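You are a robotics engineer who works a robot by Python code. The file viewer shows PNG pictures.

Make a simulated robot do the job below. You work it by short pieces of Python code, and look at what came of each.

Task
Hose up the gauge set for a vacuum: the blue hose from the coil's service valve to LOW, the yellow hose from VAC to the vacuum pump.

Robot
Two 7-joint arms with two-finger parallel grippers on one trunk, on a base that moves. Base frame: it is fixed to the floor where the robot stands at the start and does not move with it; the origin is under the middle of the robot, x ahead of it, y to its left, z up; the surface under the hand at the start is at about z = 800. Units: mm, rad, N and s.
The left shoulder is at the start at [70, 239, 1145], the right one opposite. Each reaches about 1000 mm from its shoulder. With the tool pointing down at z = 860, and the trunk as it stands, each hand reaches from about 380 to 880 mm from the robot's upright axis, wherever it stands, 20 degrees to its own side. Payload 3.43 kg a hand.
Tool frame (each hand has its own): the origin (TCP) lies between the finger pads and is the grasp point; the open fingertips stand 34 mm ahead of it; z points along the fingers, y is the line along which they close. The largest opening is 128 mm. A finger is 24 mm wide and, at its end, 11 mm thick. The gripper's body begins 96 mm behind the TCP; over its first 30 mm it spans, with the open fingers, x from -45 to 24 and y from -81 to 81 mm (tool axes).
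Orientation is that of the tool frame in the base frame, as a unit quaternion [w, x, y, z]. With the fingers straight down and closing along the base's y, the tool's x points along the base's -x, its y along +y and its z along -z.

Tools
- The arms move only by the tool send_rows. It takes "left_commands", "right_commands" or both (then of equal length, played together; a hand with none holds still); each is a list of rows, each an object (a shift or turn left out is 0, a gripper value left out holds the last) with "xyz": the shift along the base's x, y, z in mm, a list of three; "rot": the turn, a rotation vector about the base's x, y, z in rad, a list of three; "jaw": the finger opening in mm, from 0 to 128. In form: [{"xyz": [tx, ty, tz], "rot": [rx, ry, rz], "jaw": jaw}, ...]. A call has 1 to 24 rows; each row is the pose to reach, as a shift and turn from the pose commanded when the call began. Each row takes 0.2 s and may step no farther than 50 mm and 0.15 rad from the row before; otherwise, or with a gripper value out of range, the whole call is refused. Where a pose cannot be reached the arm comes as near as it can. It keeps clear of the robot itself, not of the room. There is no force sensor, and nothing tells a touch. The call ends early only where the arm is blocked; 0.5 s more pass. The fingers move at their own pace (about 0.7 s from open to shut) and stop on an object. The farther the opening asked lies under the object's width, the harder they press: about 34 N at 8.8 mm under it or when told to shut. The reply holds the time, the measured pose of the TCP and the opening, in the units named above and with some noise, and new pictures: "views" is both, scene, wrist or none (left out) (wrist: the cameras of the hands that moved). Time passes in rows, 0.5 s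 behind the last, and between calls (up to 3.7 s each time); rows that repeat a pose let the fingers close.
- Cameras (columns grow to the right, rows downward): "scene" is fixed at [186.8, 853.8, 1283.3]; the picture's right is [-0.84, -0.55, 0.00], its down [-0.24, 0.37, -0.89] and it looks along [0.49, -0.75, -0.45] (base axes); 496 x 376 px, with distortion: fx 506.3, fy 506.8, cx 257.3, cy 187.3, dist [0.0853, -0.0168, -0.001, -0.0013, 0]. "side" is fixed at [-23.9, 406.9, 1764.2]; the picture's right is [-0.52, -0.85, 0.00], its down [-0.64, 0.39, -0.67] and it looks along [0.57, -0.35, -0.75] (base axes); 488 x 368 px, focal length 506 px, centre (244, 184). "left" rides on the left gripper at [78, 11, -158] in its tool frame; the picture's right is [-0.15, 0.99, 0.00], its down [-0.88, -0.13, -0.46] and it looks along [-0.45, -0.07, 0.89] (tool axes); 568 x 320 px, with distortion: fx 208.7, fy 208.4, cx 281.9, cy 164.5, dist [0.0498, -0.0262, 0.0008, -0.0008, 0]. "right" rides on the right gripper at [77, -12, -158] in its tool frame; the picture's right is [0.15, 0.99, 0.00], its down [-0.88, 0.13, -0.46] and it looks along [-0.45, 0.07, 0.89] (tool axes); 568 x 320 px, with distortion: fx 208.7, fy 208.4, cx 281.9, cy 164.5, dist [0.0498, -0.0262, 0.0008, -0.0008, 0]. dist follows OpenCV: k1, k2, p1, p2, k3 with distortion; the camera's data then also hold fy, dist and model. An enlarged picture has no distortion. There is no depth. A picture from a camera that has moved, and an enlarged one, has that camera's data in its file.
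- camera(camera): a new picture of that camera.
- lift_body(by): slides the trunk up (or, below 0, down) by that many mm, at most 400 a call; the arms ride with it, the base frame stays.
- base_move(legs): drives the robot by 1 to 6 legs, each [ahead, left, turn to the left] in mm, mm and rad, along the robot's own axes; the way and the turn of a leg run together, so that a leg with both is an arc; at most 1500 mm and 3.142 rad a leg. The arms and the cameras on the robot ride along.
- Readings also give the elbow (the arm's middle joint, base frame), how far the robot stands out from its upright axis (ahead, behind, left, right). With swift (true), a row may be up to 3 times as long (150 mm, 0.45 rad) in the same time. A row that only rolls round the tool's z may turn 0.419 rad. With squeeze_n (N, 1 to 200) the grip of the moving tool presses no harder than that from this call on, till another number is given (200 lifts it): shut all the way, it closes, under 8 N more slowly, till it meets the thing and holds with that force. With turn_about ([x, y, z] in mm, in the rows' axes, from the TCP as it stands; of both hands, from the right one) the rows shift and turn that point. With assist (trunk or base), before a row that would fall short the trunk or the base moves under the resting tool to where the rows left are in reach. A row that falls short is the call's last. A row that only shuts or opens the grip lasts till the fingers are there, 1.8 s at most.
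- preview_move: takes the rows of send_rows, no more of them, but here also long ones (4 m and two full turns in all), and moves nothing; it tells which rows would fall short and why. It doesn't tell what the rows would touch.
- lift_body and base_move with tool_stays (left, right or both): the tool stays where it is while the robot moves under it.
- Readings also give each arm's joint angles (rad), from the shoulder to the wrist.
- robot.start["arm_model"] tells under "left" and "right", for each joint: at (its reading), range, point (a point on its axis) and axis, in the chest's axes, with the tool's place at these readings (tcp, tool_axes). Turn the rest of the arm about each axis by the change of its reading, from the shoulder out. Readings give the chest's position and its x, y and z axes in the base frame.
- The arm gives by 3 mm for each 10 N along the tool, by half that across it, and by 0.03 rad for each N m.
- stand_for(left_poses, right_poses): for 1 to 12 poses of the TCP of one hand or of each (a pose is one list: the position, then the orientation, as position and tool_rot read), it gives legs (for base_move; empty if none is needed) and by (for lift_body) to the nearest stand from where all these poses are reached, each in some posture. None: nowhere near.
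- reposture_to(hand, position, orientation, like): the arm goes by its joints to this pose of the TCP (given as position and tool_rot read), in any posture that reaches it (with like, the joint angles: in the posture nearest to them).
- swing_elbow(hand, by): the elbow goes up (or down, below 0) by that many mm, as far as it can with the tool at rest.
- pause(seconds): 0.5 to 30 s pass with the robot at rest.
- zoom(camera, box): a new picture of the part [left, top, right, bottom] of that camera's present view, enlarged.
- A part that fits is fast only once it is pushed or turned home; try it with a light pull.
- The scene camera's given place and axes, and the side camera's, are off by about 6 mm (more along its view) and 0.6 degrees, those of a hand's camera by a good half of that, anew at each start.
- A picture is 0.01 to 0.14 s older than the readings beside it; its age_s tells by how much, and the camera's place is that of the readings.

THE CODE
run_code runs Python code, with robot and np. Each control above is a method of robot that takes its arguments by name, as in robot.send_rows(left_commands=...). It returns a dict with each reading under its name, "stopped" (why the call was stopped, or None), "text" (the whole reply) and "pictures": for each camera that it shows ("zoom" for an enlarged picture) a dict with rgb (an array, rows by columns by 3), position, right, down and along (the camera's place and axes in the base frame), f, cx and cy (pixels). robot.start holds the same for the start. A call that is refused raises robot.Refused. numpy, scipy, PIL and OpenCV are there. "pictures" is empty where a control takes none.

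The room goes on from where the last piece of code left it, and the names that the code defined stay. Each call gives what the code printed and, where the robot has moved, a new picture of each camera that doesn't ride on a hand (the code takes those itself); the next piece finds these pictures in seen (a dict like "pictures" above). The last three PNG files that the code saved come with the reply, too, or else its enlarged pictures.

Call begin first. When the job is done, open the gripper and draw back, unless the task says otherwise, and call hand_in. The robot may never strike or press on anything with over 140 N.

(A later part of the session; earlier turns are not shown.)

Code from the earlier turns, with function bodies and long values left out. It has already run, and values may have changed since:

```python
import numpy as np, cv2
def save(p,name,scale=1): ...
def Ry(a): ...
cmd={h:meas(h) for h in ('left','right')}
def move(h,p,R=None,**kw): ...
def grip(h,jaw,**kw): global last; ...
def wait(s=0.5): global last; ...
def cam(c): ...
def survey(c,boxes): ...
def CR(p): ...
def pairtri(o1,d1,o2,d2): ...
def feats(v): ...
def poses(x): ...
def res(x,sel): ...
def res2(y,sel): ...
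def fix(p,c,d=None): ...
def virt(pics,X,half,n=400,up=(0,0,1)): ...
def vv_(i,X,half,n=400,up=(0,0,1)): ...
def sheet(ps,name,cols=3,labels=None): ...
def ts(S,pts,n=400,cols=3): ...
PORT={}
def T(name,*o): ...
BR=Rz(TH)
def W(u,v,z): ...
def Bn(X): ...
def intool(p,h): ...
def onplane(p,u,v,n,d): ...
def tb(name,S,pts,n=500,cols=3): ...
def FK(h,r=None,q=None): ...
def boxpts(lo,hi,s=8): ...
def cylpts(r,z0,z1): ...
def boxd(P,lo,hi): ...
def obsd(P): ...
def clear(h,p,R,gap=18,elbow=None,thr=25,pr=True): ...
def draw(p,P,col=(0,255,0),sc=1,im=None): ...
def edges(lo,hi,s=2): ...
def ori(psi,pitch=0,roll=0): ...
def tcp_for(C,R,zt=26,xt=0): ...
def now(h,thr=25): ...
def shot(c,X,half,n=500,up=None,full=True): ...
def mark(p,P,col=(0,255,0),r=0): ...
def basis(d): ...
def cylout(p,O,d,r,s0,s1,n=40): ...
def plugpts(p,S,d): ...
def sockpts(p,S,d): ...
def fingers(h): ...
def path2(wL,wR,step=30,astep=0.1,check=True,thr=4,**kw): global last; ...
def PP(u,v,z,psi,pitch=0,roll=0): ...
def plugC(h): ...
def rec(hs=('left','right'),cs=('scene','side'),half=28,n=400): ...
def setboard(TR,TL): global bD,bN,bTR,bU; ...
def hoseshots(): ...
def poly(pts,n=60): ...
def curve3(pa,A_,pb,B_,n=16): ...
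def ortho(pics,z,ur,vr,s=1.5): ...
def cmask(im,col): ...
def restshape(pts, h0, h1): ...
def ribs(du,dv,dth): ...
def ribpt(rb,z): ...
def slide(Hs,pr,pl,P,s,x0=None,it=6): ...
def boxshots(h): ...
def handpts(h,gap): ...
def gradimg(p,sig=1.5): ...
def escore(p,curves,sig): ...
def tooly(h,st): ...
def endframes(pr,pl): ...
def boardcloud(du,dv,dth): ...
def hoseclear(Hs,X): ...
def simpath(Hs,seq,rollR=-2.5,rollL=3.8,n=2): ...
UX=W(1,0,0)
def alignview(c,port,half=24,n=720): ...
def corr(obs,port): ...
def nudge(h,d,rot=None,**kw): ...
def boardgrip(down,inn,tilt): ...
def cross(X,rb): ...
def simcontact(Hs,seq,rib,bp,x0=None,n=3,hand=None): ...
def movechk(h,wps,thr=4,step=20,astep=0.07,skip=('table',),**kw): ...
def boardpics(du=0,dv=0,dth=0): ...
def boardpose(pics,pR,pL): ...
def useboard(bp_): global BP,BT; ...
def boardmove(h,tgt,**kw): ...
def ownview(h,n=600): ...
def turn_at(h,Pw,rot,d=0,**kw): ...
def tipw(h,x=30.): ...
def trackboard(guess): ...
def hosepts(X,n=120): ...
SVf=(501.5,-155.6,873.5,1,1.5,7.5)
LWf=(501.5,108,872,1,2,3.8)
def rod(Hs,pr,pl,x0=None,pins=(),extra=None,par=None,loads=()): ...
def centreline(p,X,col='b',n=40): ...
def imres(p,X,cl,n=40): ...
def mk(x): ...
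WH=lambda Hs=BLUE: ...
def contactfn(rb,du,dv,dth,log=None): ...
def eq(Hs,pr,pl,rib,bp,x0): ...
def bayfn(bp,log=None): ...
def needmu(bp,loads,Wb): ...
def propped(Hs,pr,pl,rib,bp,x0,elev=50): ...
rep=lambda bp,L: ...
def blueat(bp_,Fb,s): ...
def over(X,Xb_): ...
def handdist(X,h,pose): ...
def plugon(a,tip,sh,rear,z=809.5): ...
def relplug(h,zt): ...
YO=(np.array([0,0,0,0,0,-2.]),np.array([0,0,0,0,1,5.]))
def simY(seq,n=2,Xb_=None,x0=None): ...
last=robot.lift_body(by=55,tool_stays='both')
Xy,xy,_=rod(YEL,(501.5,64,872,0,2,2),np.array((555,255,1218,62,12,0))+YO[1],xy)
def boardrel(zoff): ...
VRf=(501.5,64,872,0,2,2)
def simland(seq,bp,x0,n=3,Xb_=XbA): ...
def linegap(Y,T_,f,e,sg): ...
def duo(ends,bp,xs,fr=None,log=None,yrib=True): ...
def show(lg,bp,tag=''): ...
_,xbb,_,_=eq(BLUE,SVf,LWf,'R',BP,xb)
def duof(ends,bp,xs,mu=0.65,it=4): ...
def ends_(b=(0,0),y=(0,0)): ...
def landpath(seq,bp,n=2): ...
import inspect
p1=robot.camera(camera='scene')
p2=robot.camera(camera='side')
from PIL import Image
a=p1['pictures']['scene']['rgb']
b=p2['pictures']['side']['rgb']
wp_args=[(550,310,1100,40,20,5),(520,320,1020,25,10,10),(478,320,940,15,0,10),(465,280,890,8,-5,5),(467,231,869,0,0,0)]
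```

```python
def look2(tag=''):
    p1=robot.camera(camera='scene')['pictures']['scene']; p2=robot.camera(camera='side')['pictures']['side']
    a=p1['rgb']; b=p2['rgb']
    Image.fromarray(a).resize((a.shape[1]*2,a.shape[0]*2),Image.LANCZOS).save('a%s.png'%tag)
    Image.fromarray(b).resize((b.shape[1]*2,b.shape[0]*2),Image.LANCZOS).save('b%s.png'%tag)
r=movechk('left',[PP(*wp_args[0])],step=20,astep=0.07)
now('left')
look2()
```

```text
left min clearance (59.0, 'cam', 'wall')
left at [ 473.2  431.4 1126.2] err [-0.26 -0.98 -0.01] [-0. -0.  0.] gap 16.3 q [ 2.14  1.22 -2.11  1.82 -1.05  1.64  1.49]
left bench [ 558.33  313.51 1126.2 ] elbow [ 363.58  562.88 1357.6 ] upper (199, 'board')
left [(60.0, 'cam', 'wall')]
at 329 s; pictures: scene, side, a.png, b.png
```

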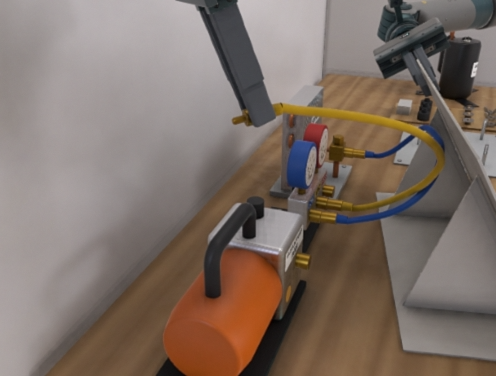

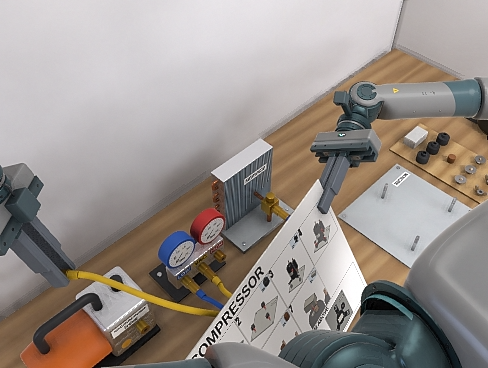

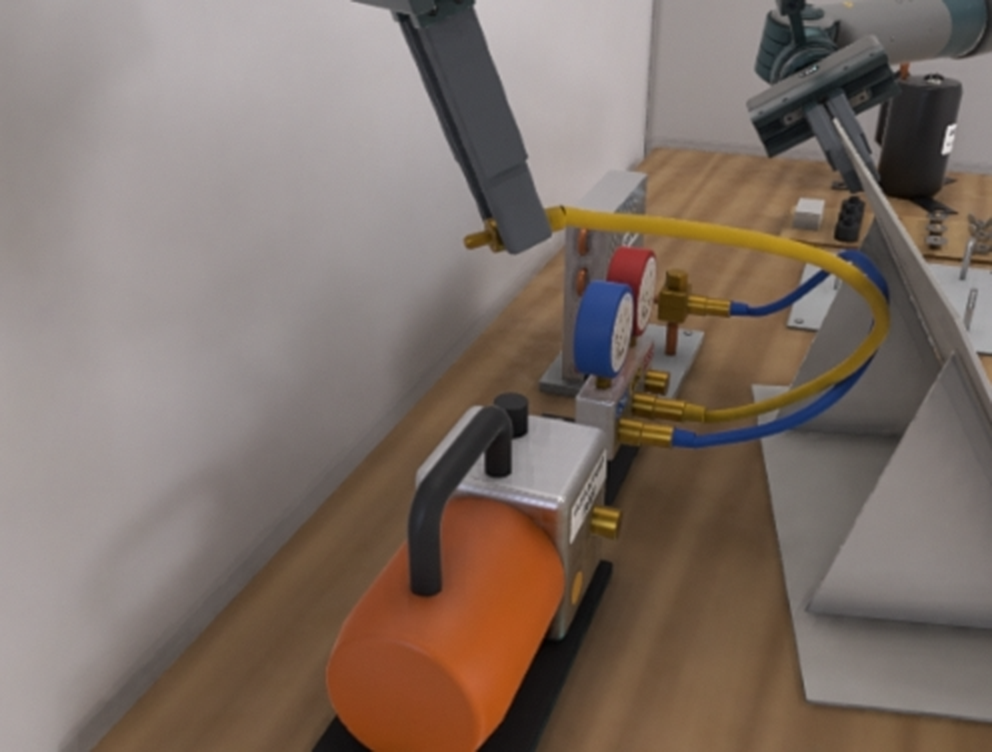

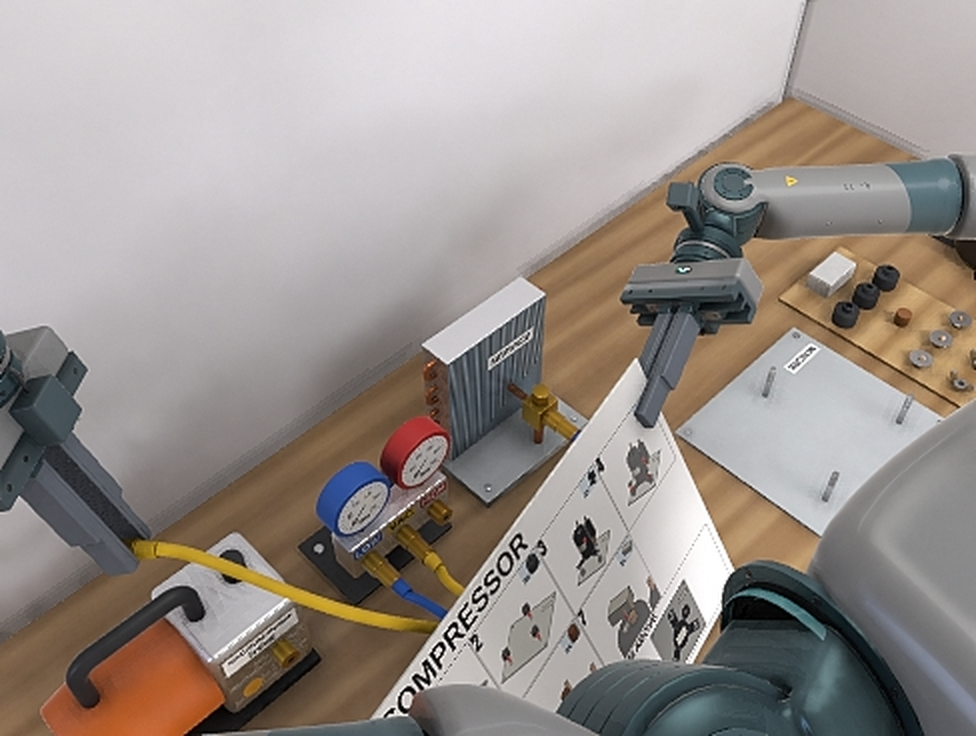

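```python
r=movechk('left',[PP(*wp_args[1])],step=12,astep=0.05)
now('left')
look2()
print(trackboard(BP))
```

```text
left min clearance (40.2, 'fing', 'handle')
left at [ 440.3  426.5 1048.1] err [-0.87 -1.8   0.94] [-0.01  0.    0.  ] gap 16.3 q [ 2.03  1.21 -2.15  2.04 -1.34  1.56  1.44]
left bench [ 525.18  316.16 1048.1 ] elbow [ 370.64  561.45 1344.8 ] upper (195, 'board')
left [(41.8, 'fing', 'handle')]
tracked [-29.04   1.78   1.08]
(np.float64(-29.03936007928311), np.float64(1.7821864306660005), np.float64(1.0849561555140665))
at 331 s; pictures: scene, side, a.png, b.png
```

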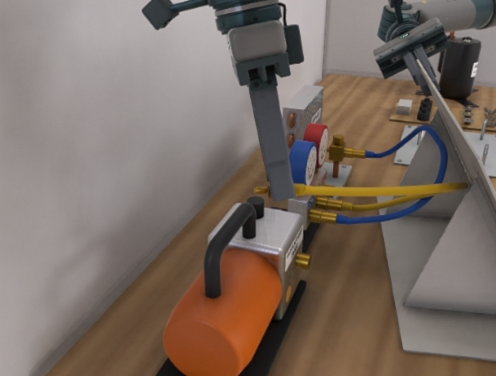

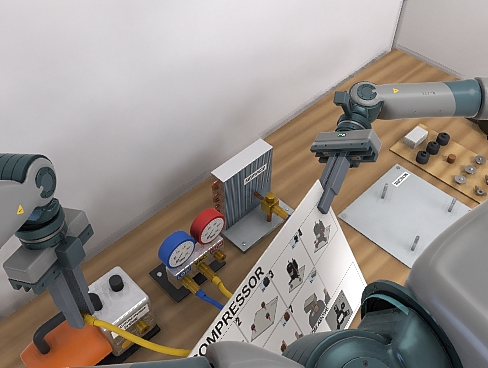

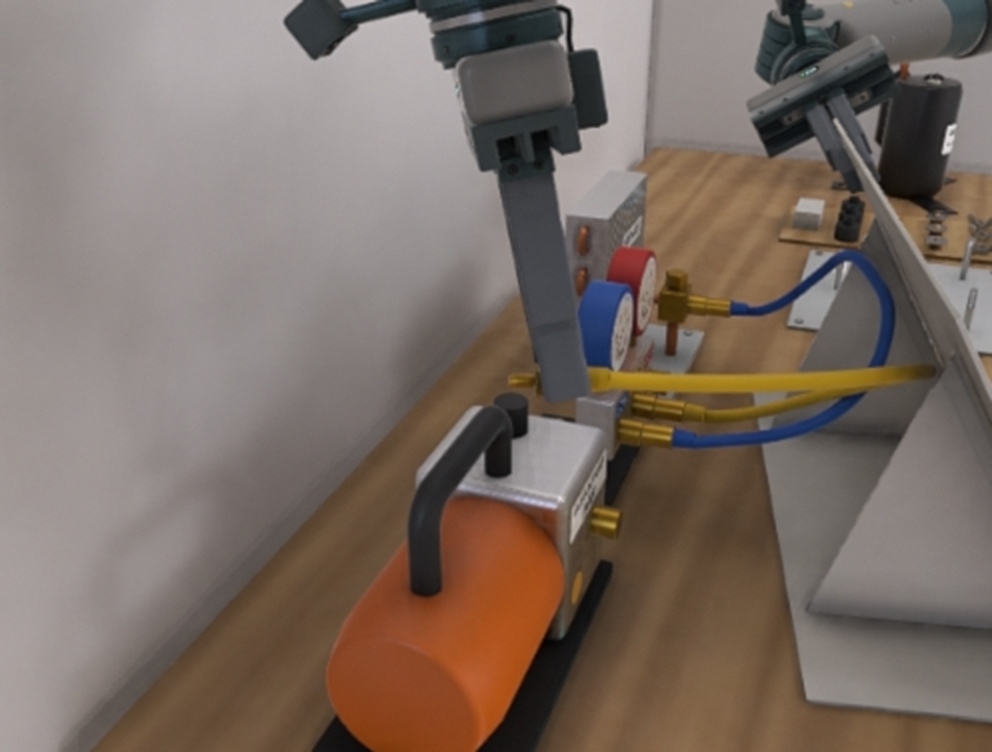

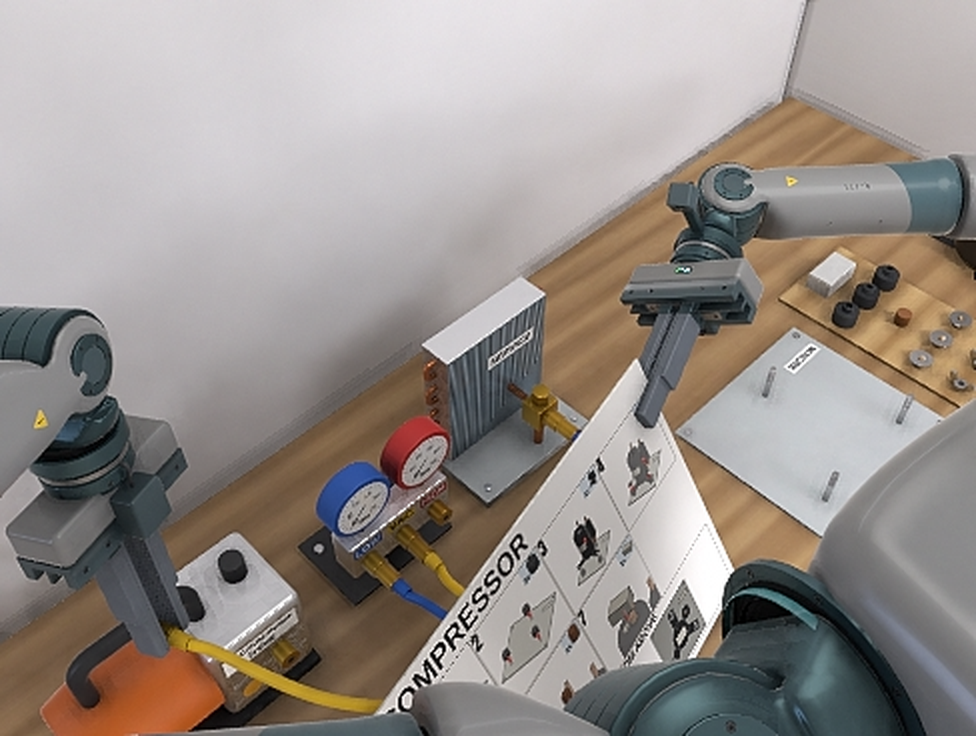

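```python
def scene_crop(name,box=(230,90,496,330),k=4):
    p=robot.camera(camera='scene')['pictures']['scene']
    im=Image.fromarray(p['rgb']).crop(box); im=im.resize((im.width*k,im.height*k),Image.LANCZOS); im.save(name); return p
r=movechk('left',[PP(498,320,985,20,5,10)],step=8,astep=0.04)
now('left')
scene_crop('c1.png')
print(trackboard(BP))
```

```text
left min clearance (38.6, 'fing', 'handle')
left at [ 415.3  421.  1013.1] err [-2.34 -0.38  0.63] [-0. -0.  0.] gap 16.3 q [ 1.98  1.24 -2.17  2.2  -1.51  1.5   1.49]
left bench [ 499.58  316.44 1013.1 ] elbow [ 366.22  567.2  1327.8 ] upper (193, 'board')
left [(49.7, 'fing', 'handle')]
tracked [-30.59  -1.7    1.94]
(np.float64(-30.58932137399568), np.float64(-1.7041365906484942), np.float64(1.9412216131741307))
at 333 s; pictures: scene, side, c1.png
```

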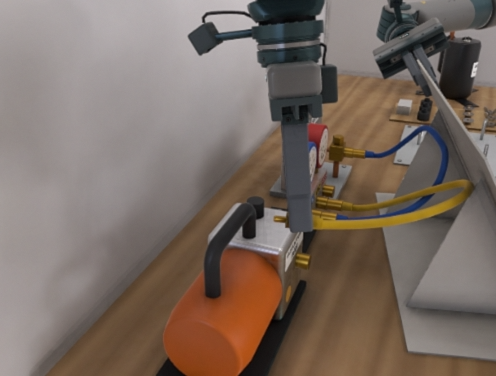

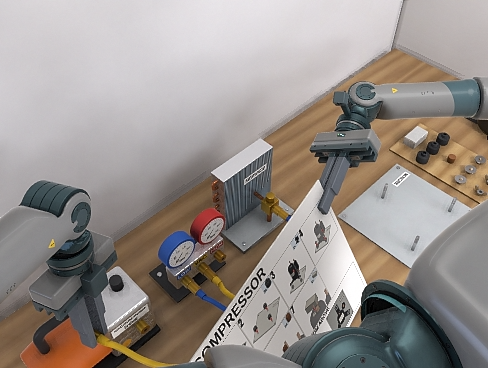

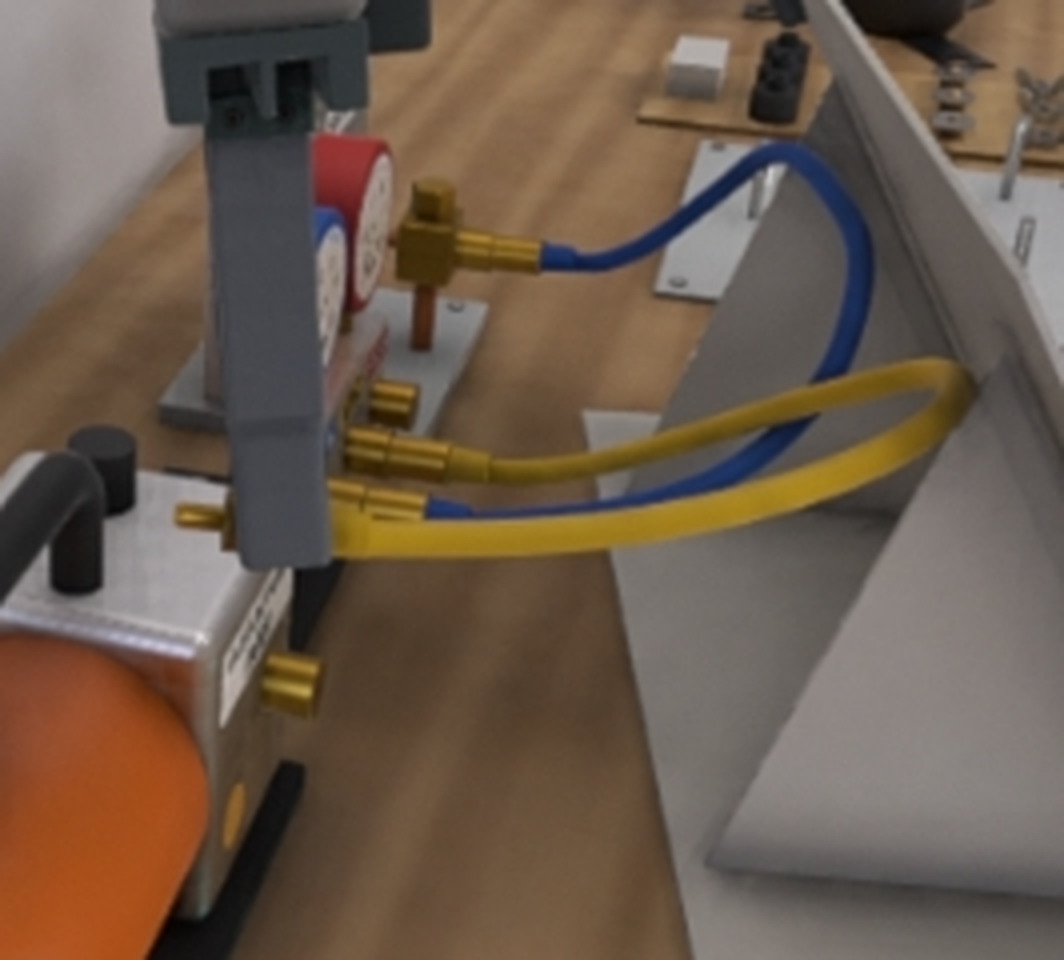

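```python
r=movechk('left',[PP(482,318,945,15,0,10)],step=8,astep=0.04)
now('left')
scene_crop('c1.png')
print(trackboard(BP))
print(np.round(Bn(np.array(last['right_position'])),1))
```

```text
left min clearance (25.7, 'fing', 'pump')
left at [398.8 413.2 973. ] err [-1.31 -1.06  0.43] [-0.  0. -0.] gap 16.3 q [ 1.87  1.26 -2.17  2.31 -1.72  1.45  1.53]
left bench [481.75 312.56 973.  ] elbow [ 362.94  574.73 1310.8 ] upper (187, 'board')
left [(27.1, 'fing', 'pump')]
tracked [-30.96  -1.8    1.97]
(np.float64(-30.961766347728826), np.float64(-1.8048295214310228), np.float64(1.9657420083466963))
[ 403.2 -144.6 1030.4]
at 334 s; pictures: scene, side, c1.png
```

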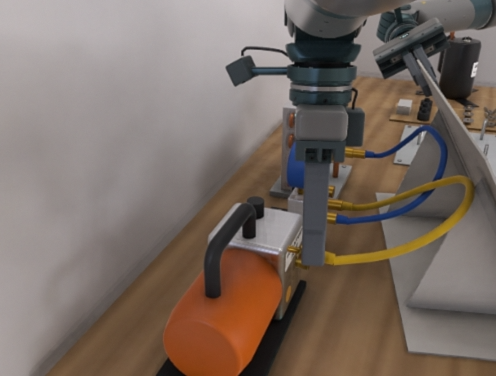

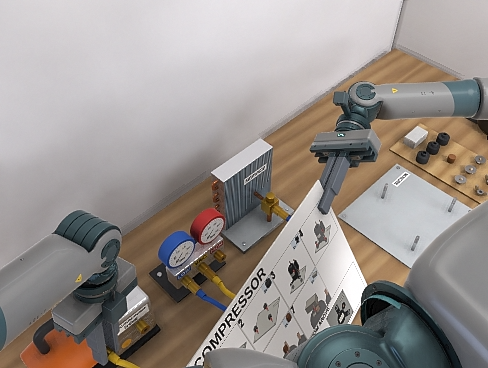

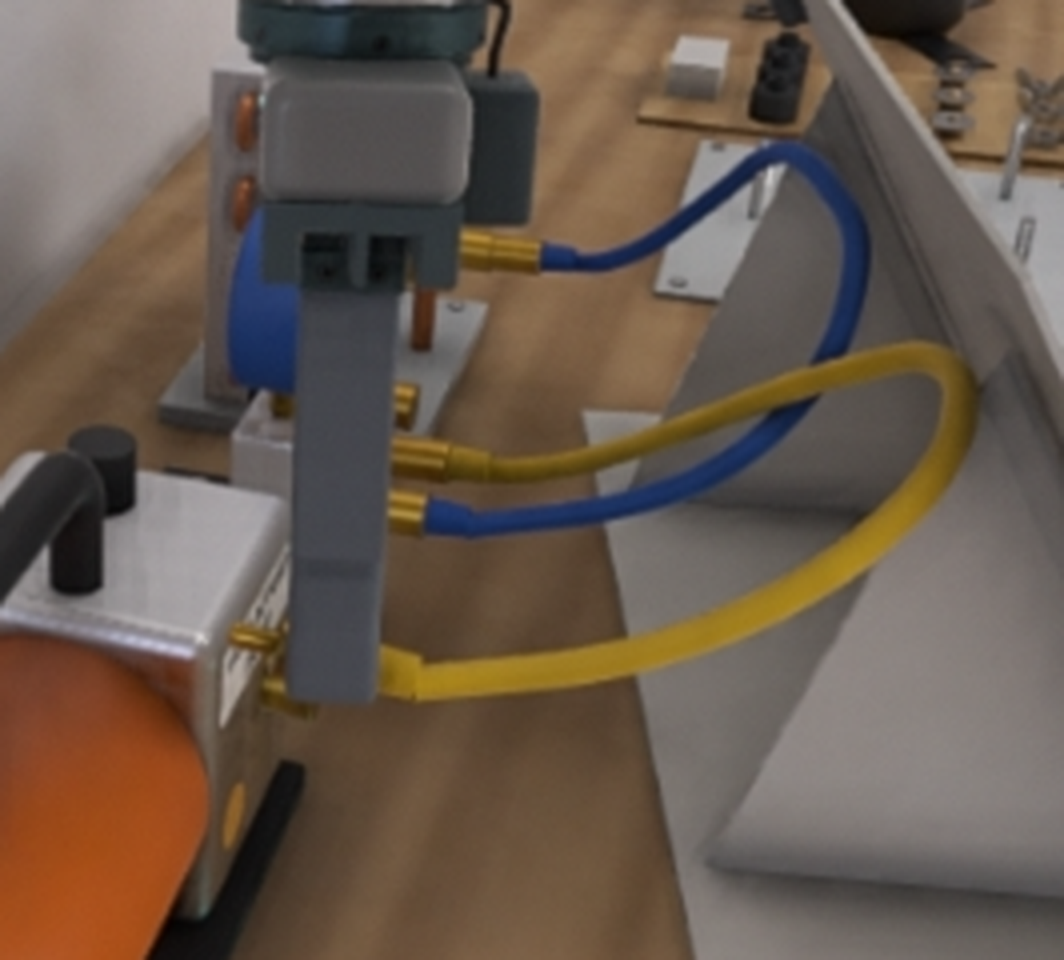

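```python
r=movechk('left',[PP(466,280,890,8,-5,5)],step=8,astep=0.04)
now('left')
scene_crop('c1.png')
print(trackboard(BP))
r=movechk('left',[PP(463,255,875,4,-3,2),PP(463,231,869,0,0,0)],step=6,astep=0.04)
now('left')
scene_crop('c2.png')
print(trackboard(BP))
print(np.round(Bn(np.array(last['right_position'])),1))
print(PORT)
```

```text
left min clearance (24.5, 'fing', 'pump')
left at [388.2 371.8 918.2] err [-1.2  -2.98  0.41] [-0.    0.01 -0.  ] gap 16.3 q [ 1.64  1.22 -2.12  2.41 -2.01  1.32  1.62]
left bench [462.08 274.62 918.2 ] elbow [ 378.41  560.88 1275.9 ] upper (175, 'board')
left [(30.0, 'fing', 'pPUMP')]
tracked [-31.    -2.21   1.98]
(np.float64(-30.998197629013667), np.float64(-2.2141017547565367), np.float64(1.9831186356605042))
left min clearance (24.1, 'fing', 'pPUMP')
left at [396.8 328.  898.7] err [-2.14 -1.51  1.7 ] [-0.  0. -0.] gap 16.3 q [ 1.58  1.14 -2.09  2.34 -1.94  1.21  1.5 ]
left bench [460.57 230.01 898.7 ] elbow [ 410.97  536.61 1266.6 ] upper (164, 'board')
left [(29.1, 'fing', 'pPUMP')]
tracked [-30.87  -2.37   2.02]
(np.float64(-30.872167688386817), np.float64(-2.3719749041393485), np.float64(2.0223147233130065))
[ 403.3 -145.  1030.3]
{'LOW': array([477.74, 221.81, 871.11]), 'VAC': array([487.73, 178.57, 871.28]), 'HIGH': array([497.79, 135.23, 871.44]), 'SVC': array([537.37, -35.3 , 872.85]), 'PUMP': array([436.59, 338.24, 872.02])}
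at 339 s; pictures: scene, side, c1.png, c2.png
```

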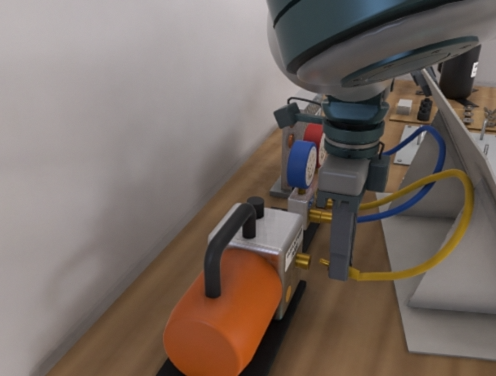

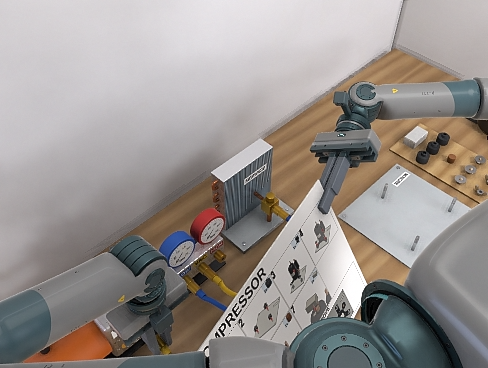

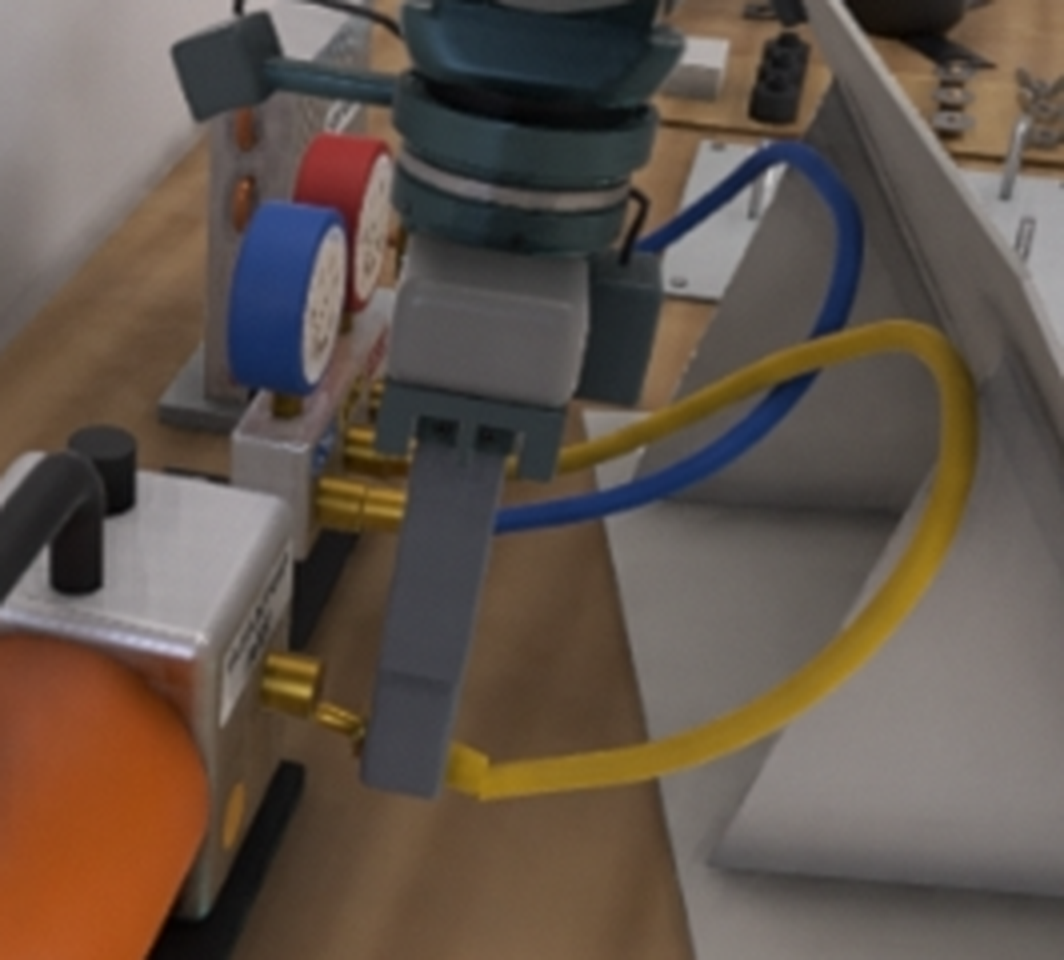

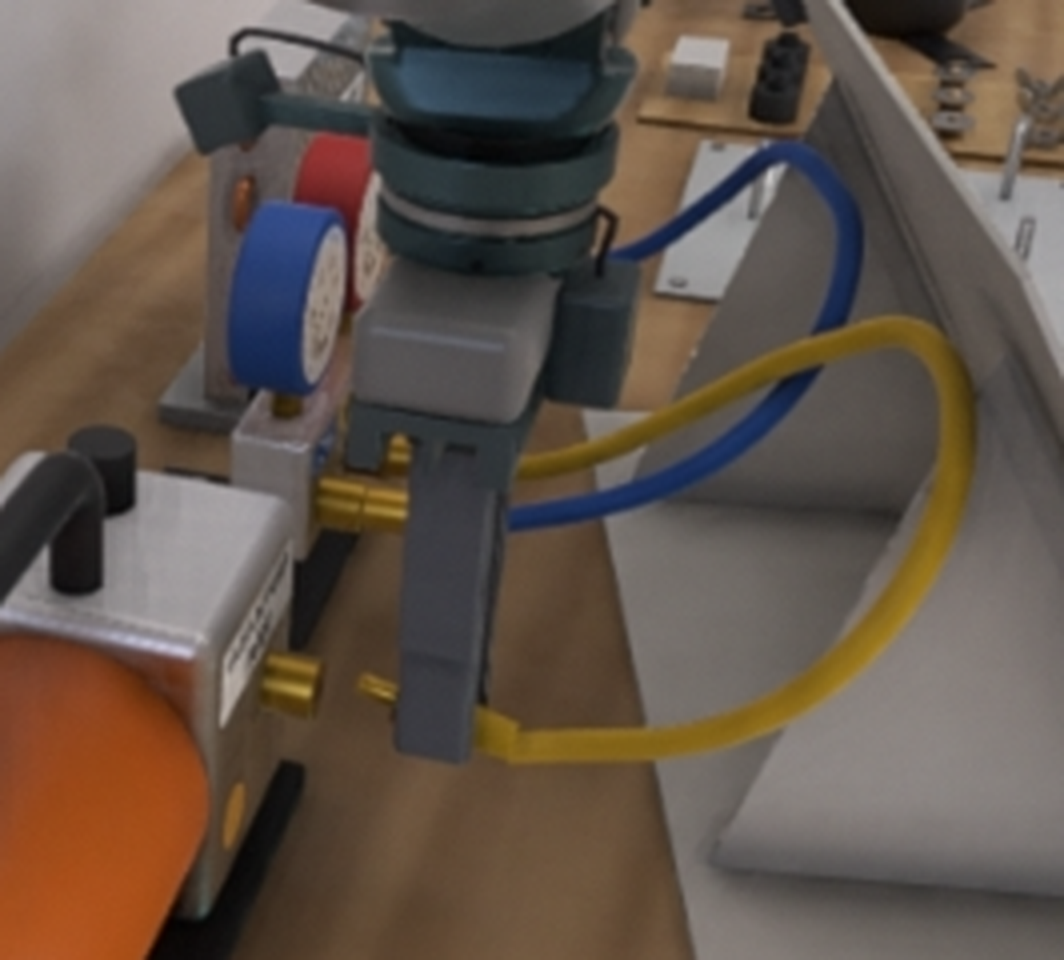

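```python
ps=alignview('scene','PUMP',half=48,n=960); save(ps,'s.png')
pl=alignview('left','PUMP',half=48,n=960); save(pl,'l.png')
po=ownview('left'); save(po,'o.png')
```

```text
at 339 s; pictures: s.png, l.png, o.png
```

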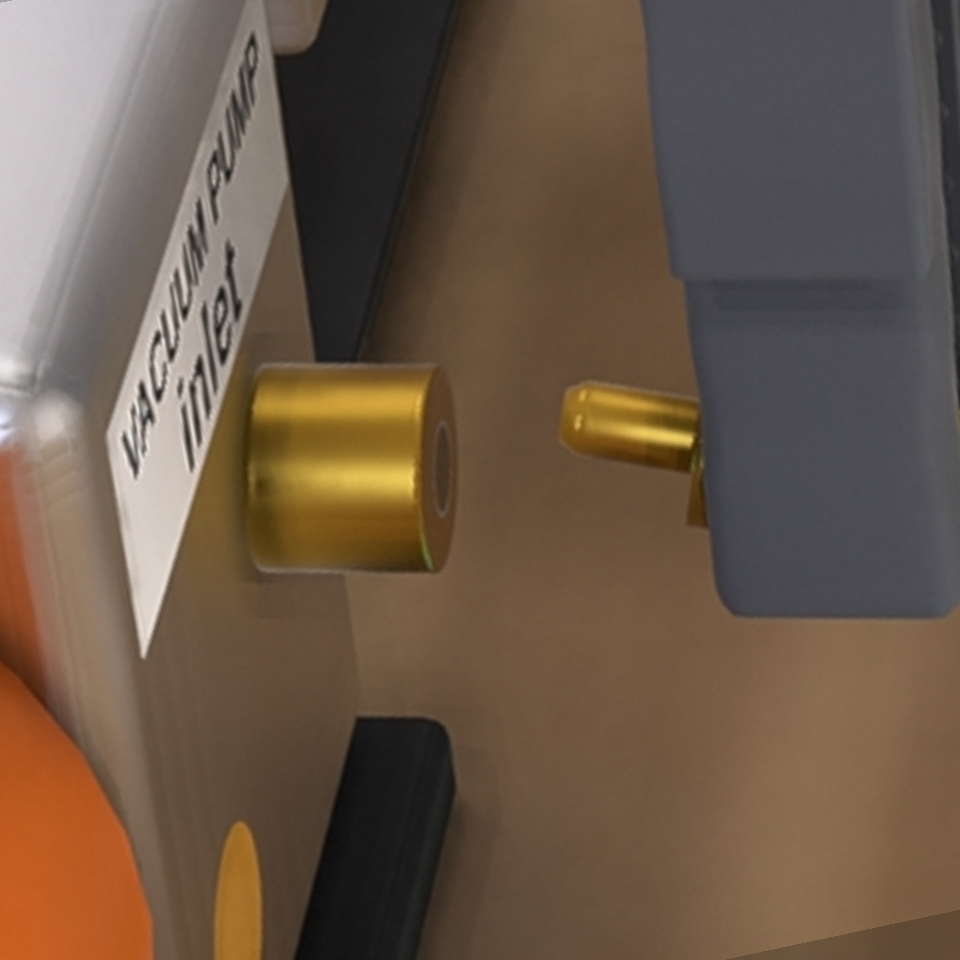

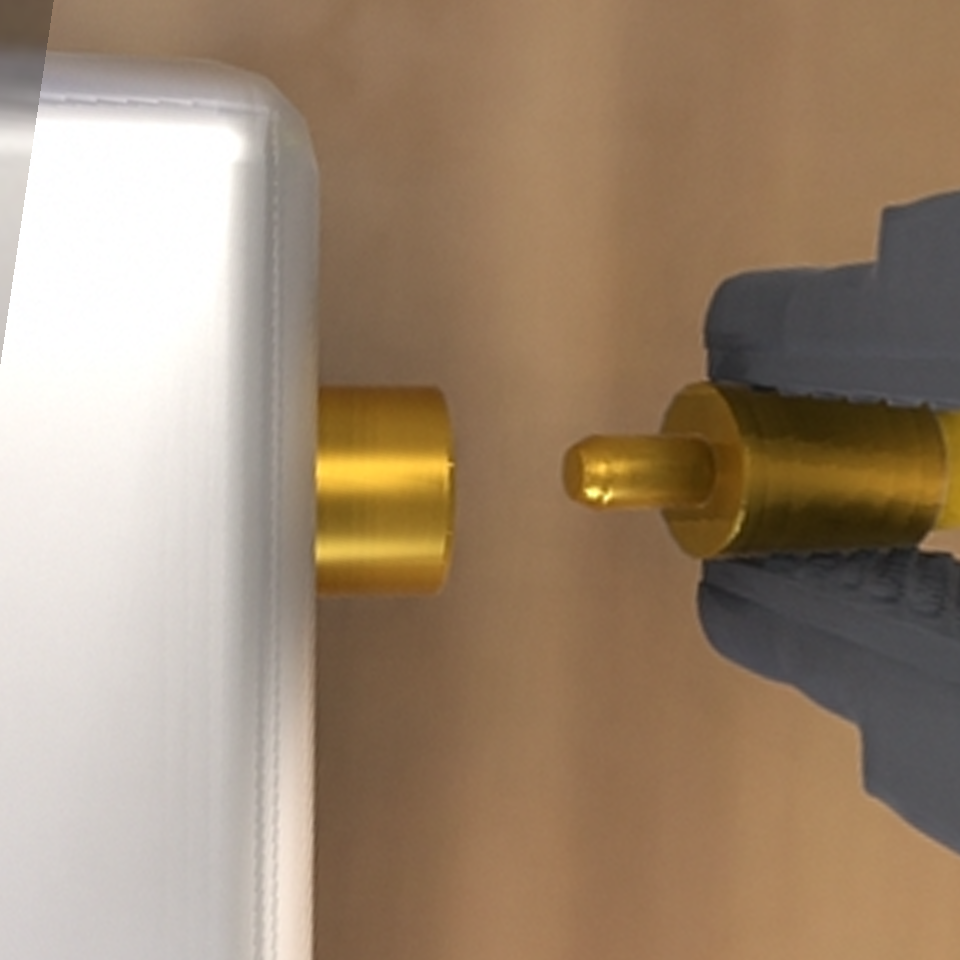

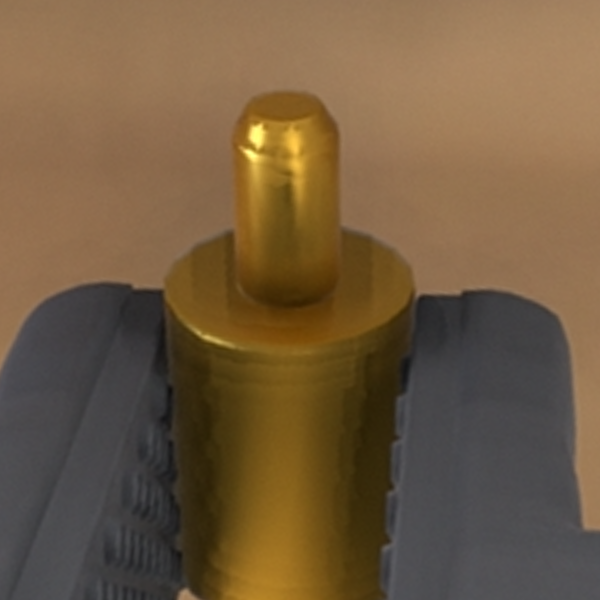

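```python
d=corr([(ps,468-415),(pl,491-471)],'PUMP')
print(d)
Ryf=globals().get('Ry'); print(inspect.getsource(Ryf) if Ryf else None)
```

```text
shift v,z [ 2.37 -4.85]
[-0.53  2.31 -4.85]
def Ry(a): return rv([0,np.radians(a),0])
at 339 s; pictures: none, as the robot has not moved
```

```python
p,R=cmd['left']
tipP=p+R@np.array([29,0,23.5])
rot=BR@Ry(10)@BR.T
pn=tipP+rot@(p-tipP)+d+UX*4; Rn=rot@R
print(np.round(Bn(pn),1)); clear('left',pn,Rn)
move('left',pn,Rn,step=3,astep=0.04)
wait(0.5)
now('left')
ps=alignview('scene','PUMP',half=24,n=720); pl=alignview('left','PUMP',half=24,n=720)
sheet([ps,pl],'s.png',cols=2)
```

```text
[471.5 233.4 896.8]
left [(20.2, 'fing', 'pPUMP')]
left at [407.2 332.1 897.4] err [ 0.49 -1.64  0.57] [-0.01  0.01 -0.  ] gap 16.3 q [ 1.64  1.1  -2.12  2.2  -1.66  1.2   1.3 ]
left bench [471.51 231.58 897.4 ] elbow [ 423.3   526.88 1272.6 ] upper (160, 'board')
left [(20.4, 'fing', 'pPUMP')]
at 341 s; pictures: scene, side, s.png
```

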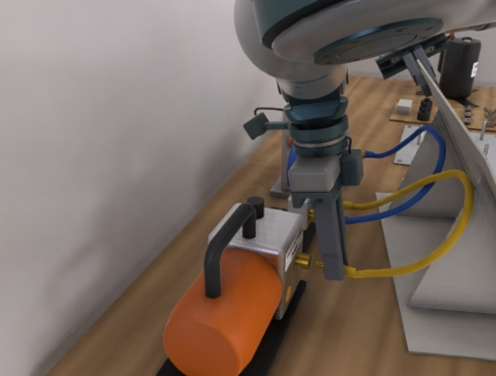

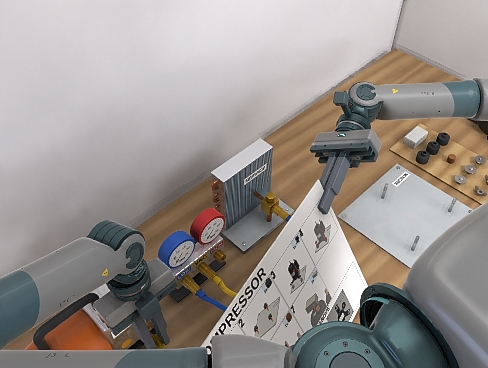

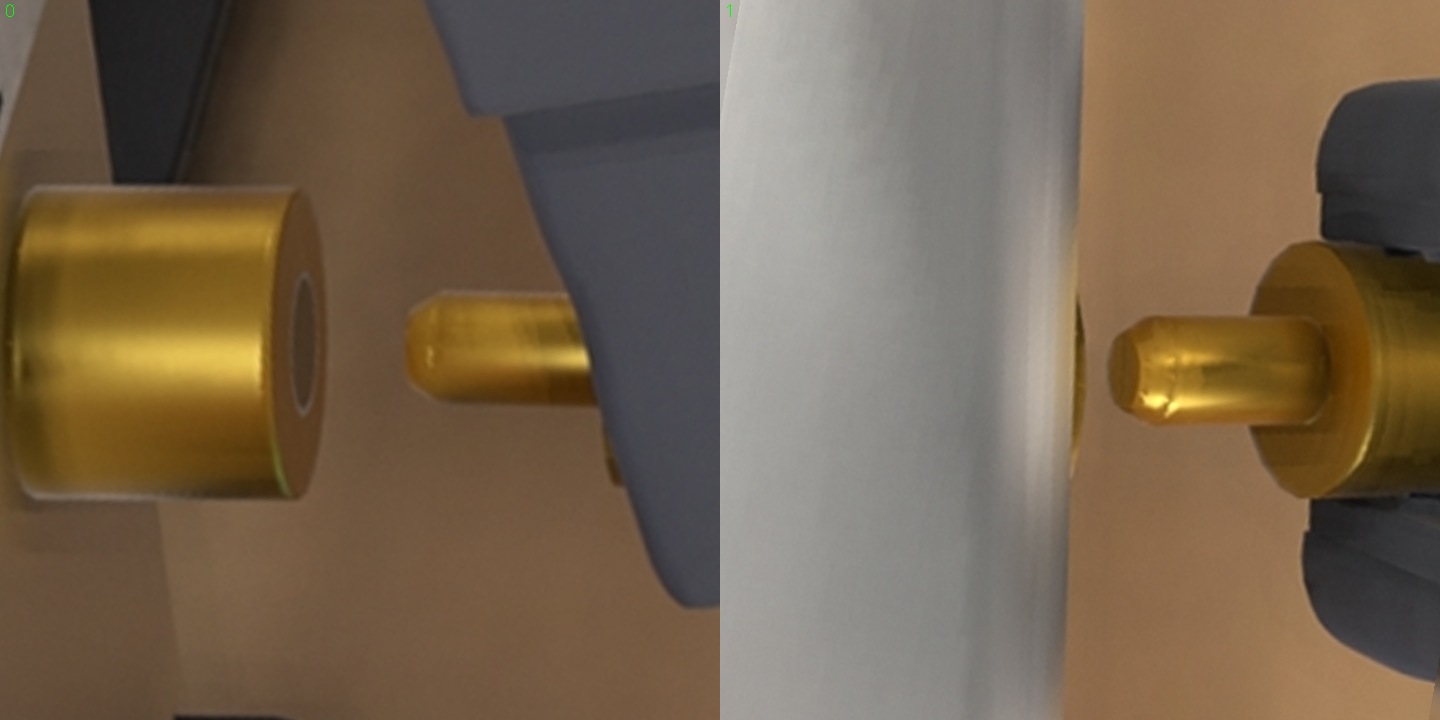

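```python
d=corr([(ps,343-347),(pl,375-370)],'PUMP')
nudge('left',d+UX*3,step=1.5)
wait(0.5)
now('left')
ps=alignview('scene','PUMP',half=24,n=720); pl=alignview('left','PUMP',half=24,n=720)
L=[ps,pl]
try:
    pr=alignview('right','PUMP',half=24,n=720); L.append(pr)
except Exception as e: print(e)
sheet(L,'s.png',cols=2)
```

```text
shift v,z [0.29 0.55]
left at [409.5 333.3 899. ] err [-0.06 -1.4   1.62] [-0.01  0.01  0.  ] gap 16.3 q [ 1.64  1.1  -2.12  2.19 -1.65  1.2   1.3 ]
left bench [474.29 232.48 898.8 ] elbow [ 423.3   526.88 1272.6 ] upper (160, 'board')
left [(18.0, 'fing', 'pPUMP')]
at 343 s; pictures: scene, side, s.png
```

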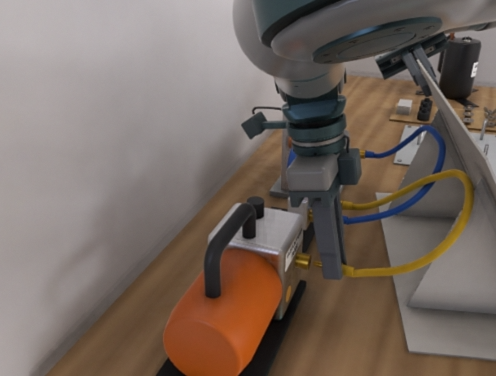

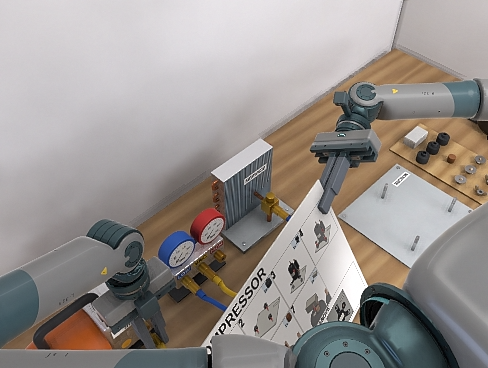

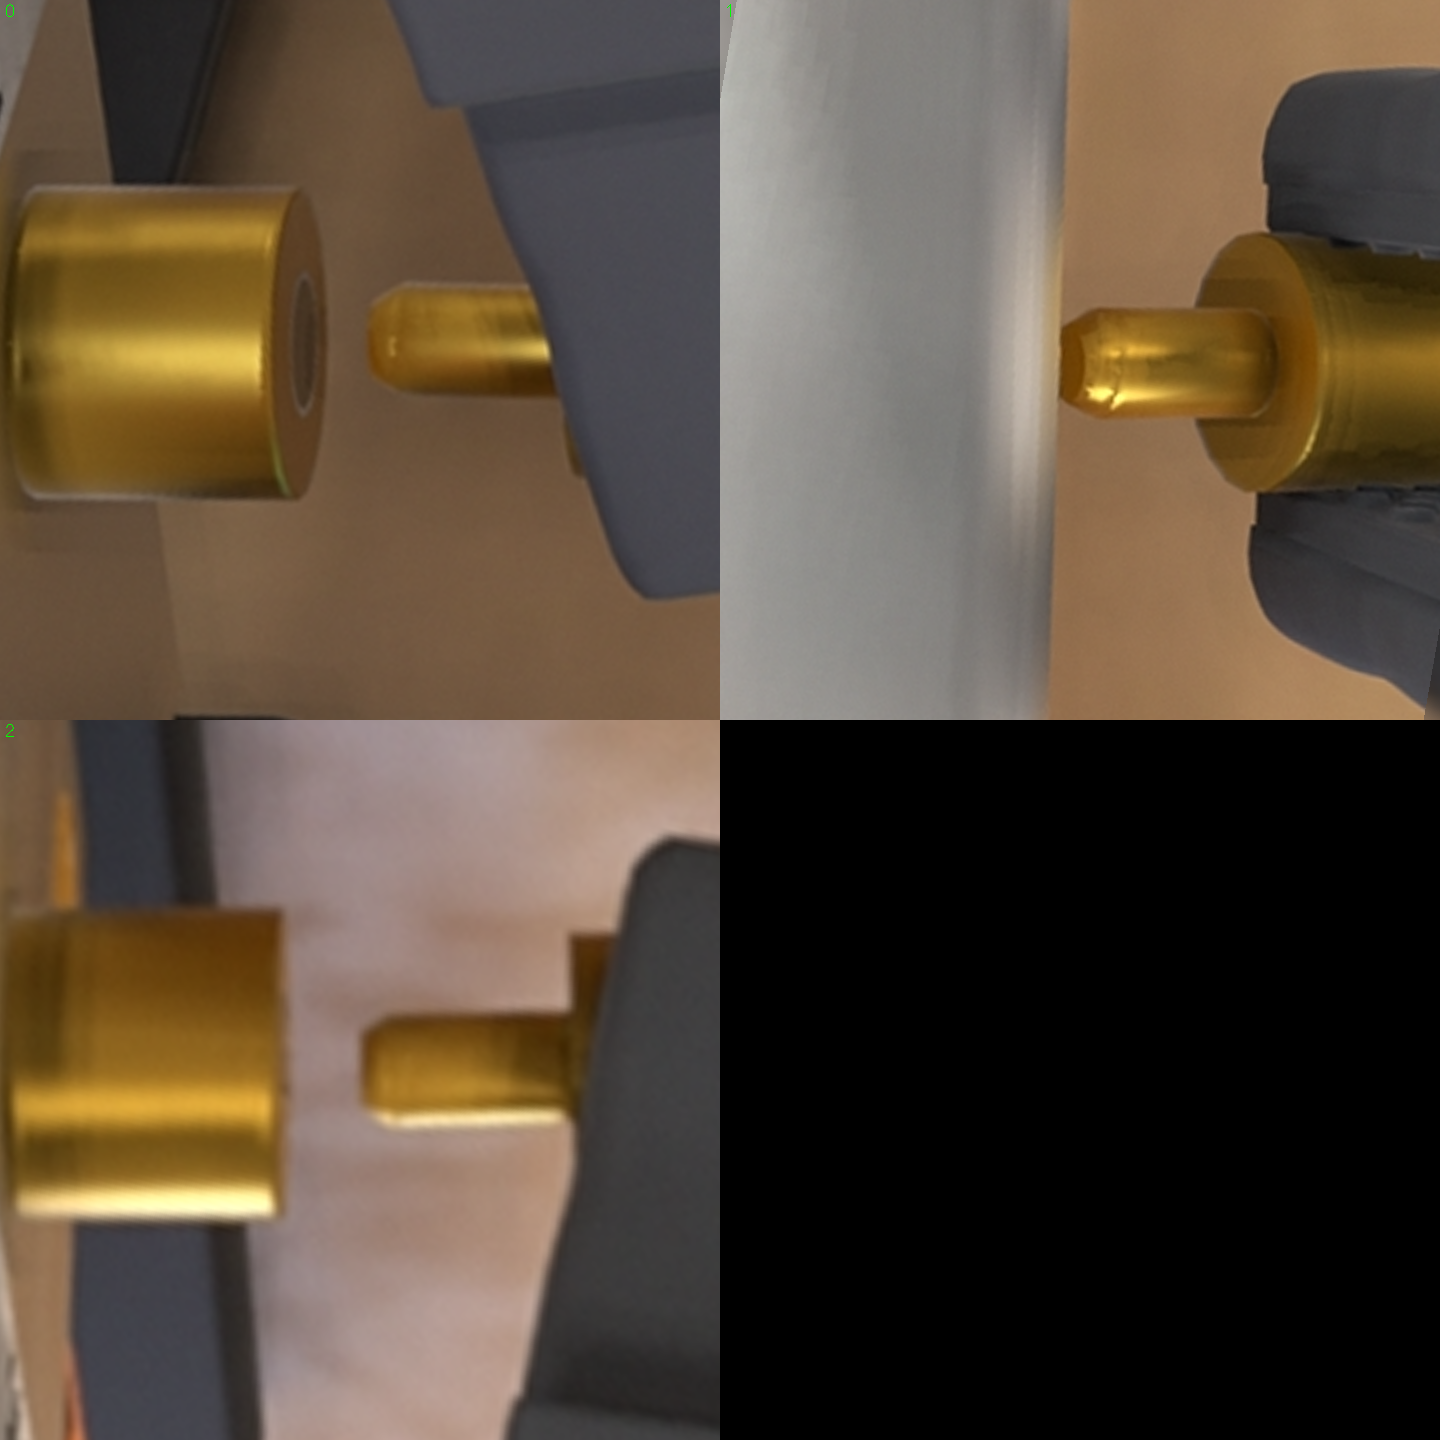

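```python
d=corr([(ps,343-338),(pr,1064.5-1071)],'PUMP')
turn_at('left',cmd['left'][0]+cmd['left'][1]@np.array([29,0,23.5]),BR@Ry(1.2)@BR.T,d+UX*1.0,step=1.5)
pre=cmd['left'][0].copy()
move('left',pre+UX*11,step=1.5)
wait(0.5)
now('left')
ps=alignview('scene','PUMP',half=24,n=720); pr=alignview('right','PUMP',half=24,n=720)
sheet([ps,pr],'s.png',cols=2)
```

```text
shift v,z [-0.06 -0.46]
left at [410.8 333.  897.2] err [-0.33 -2.   -0.23] [-0.01  0.   -0.01] gap 16.3 q [ 1.64  1.09 -2.11  2.17 -1.62  1.21  1.27]
left at [421.1 335.6 898.3] err [-0.75 -1.88  0.87] [-0.01  0.   -0.  ] gap 16.3 q [ 1.64  1.08 -2.1   2.14 -1.6   1.21  1.24]
left bench [485.96 231.93 898.3 ] elbow [ 423.5   524.67 1271.2 ] upper (159, 'board')
left [(6.7, 'fing', 'pPUMP'), (16.5, 'fing', 'pump'), (24.1, 'body', 'gauges')]
at 346 s; pictures: scene, side, s.png
```

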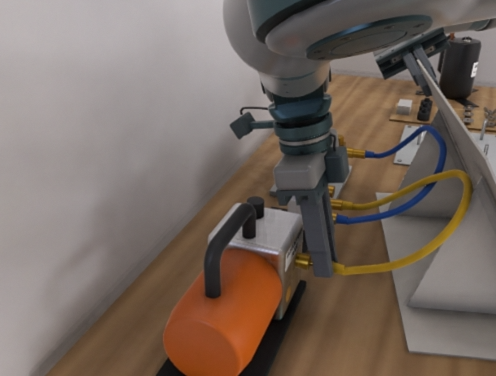

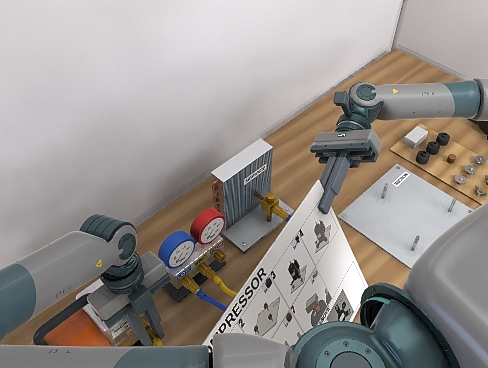

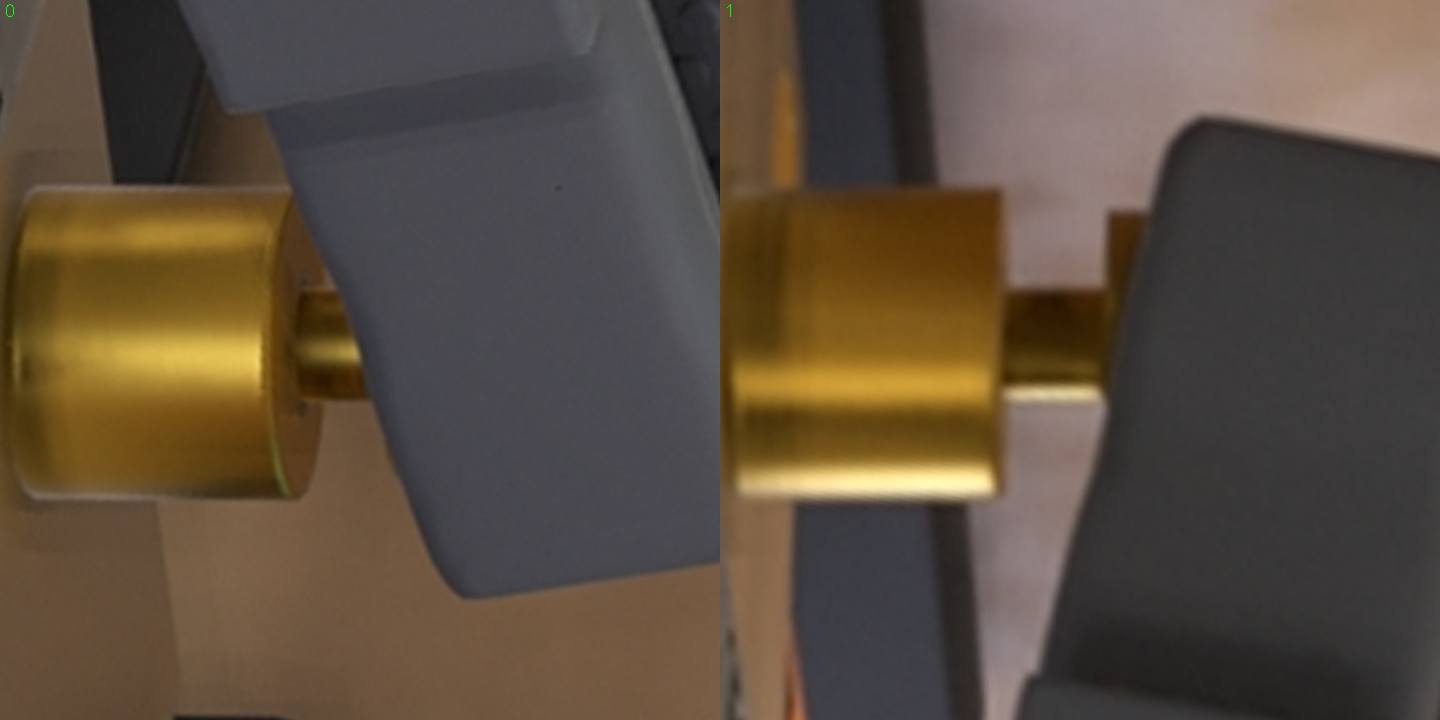

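```python
move('left',pre+UX*21,step=1.5)
wait(0.5)
now('left')
ps=alignview('scene','PUMP',half=24,n=720); pr=alignview('right','PUMP',half=24,n=720)
sheet([ps,pr],'s.png',cols=2)
print(np.round(Bn(cmd['left'][0]),1))
```

```text
left at [428.1 337.7 898.1] err [-3.49 -2.04  0.67] [-0.01  0.01 -0.  ] gap 16.3 q [ 1.64  1.07 -2.1   2.11 -1.58  1.21  1.22]
left bench [493.26 232.4  898.1 ] elbow [ 430.34  520.52 1274.3 ] upper (158, 'board')
left [(-0.4, 'fing', 'pPUMP'), (9.2, 'fing', 'pump'), (23.9, 'body', 'gauges')]
[497.1 233.6 897.4]
at 349 s; pictures: scene, side, s.png
```

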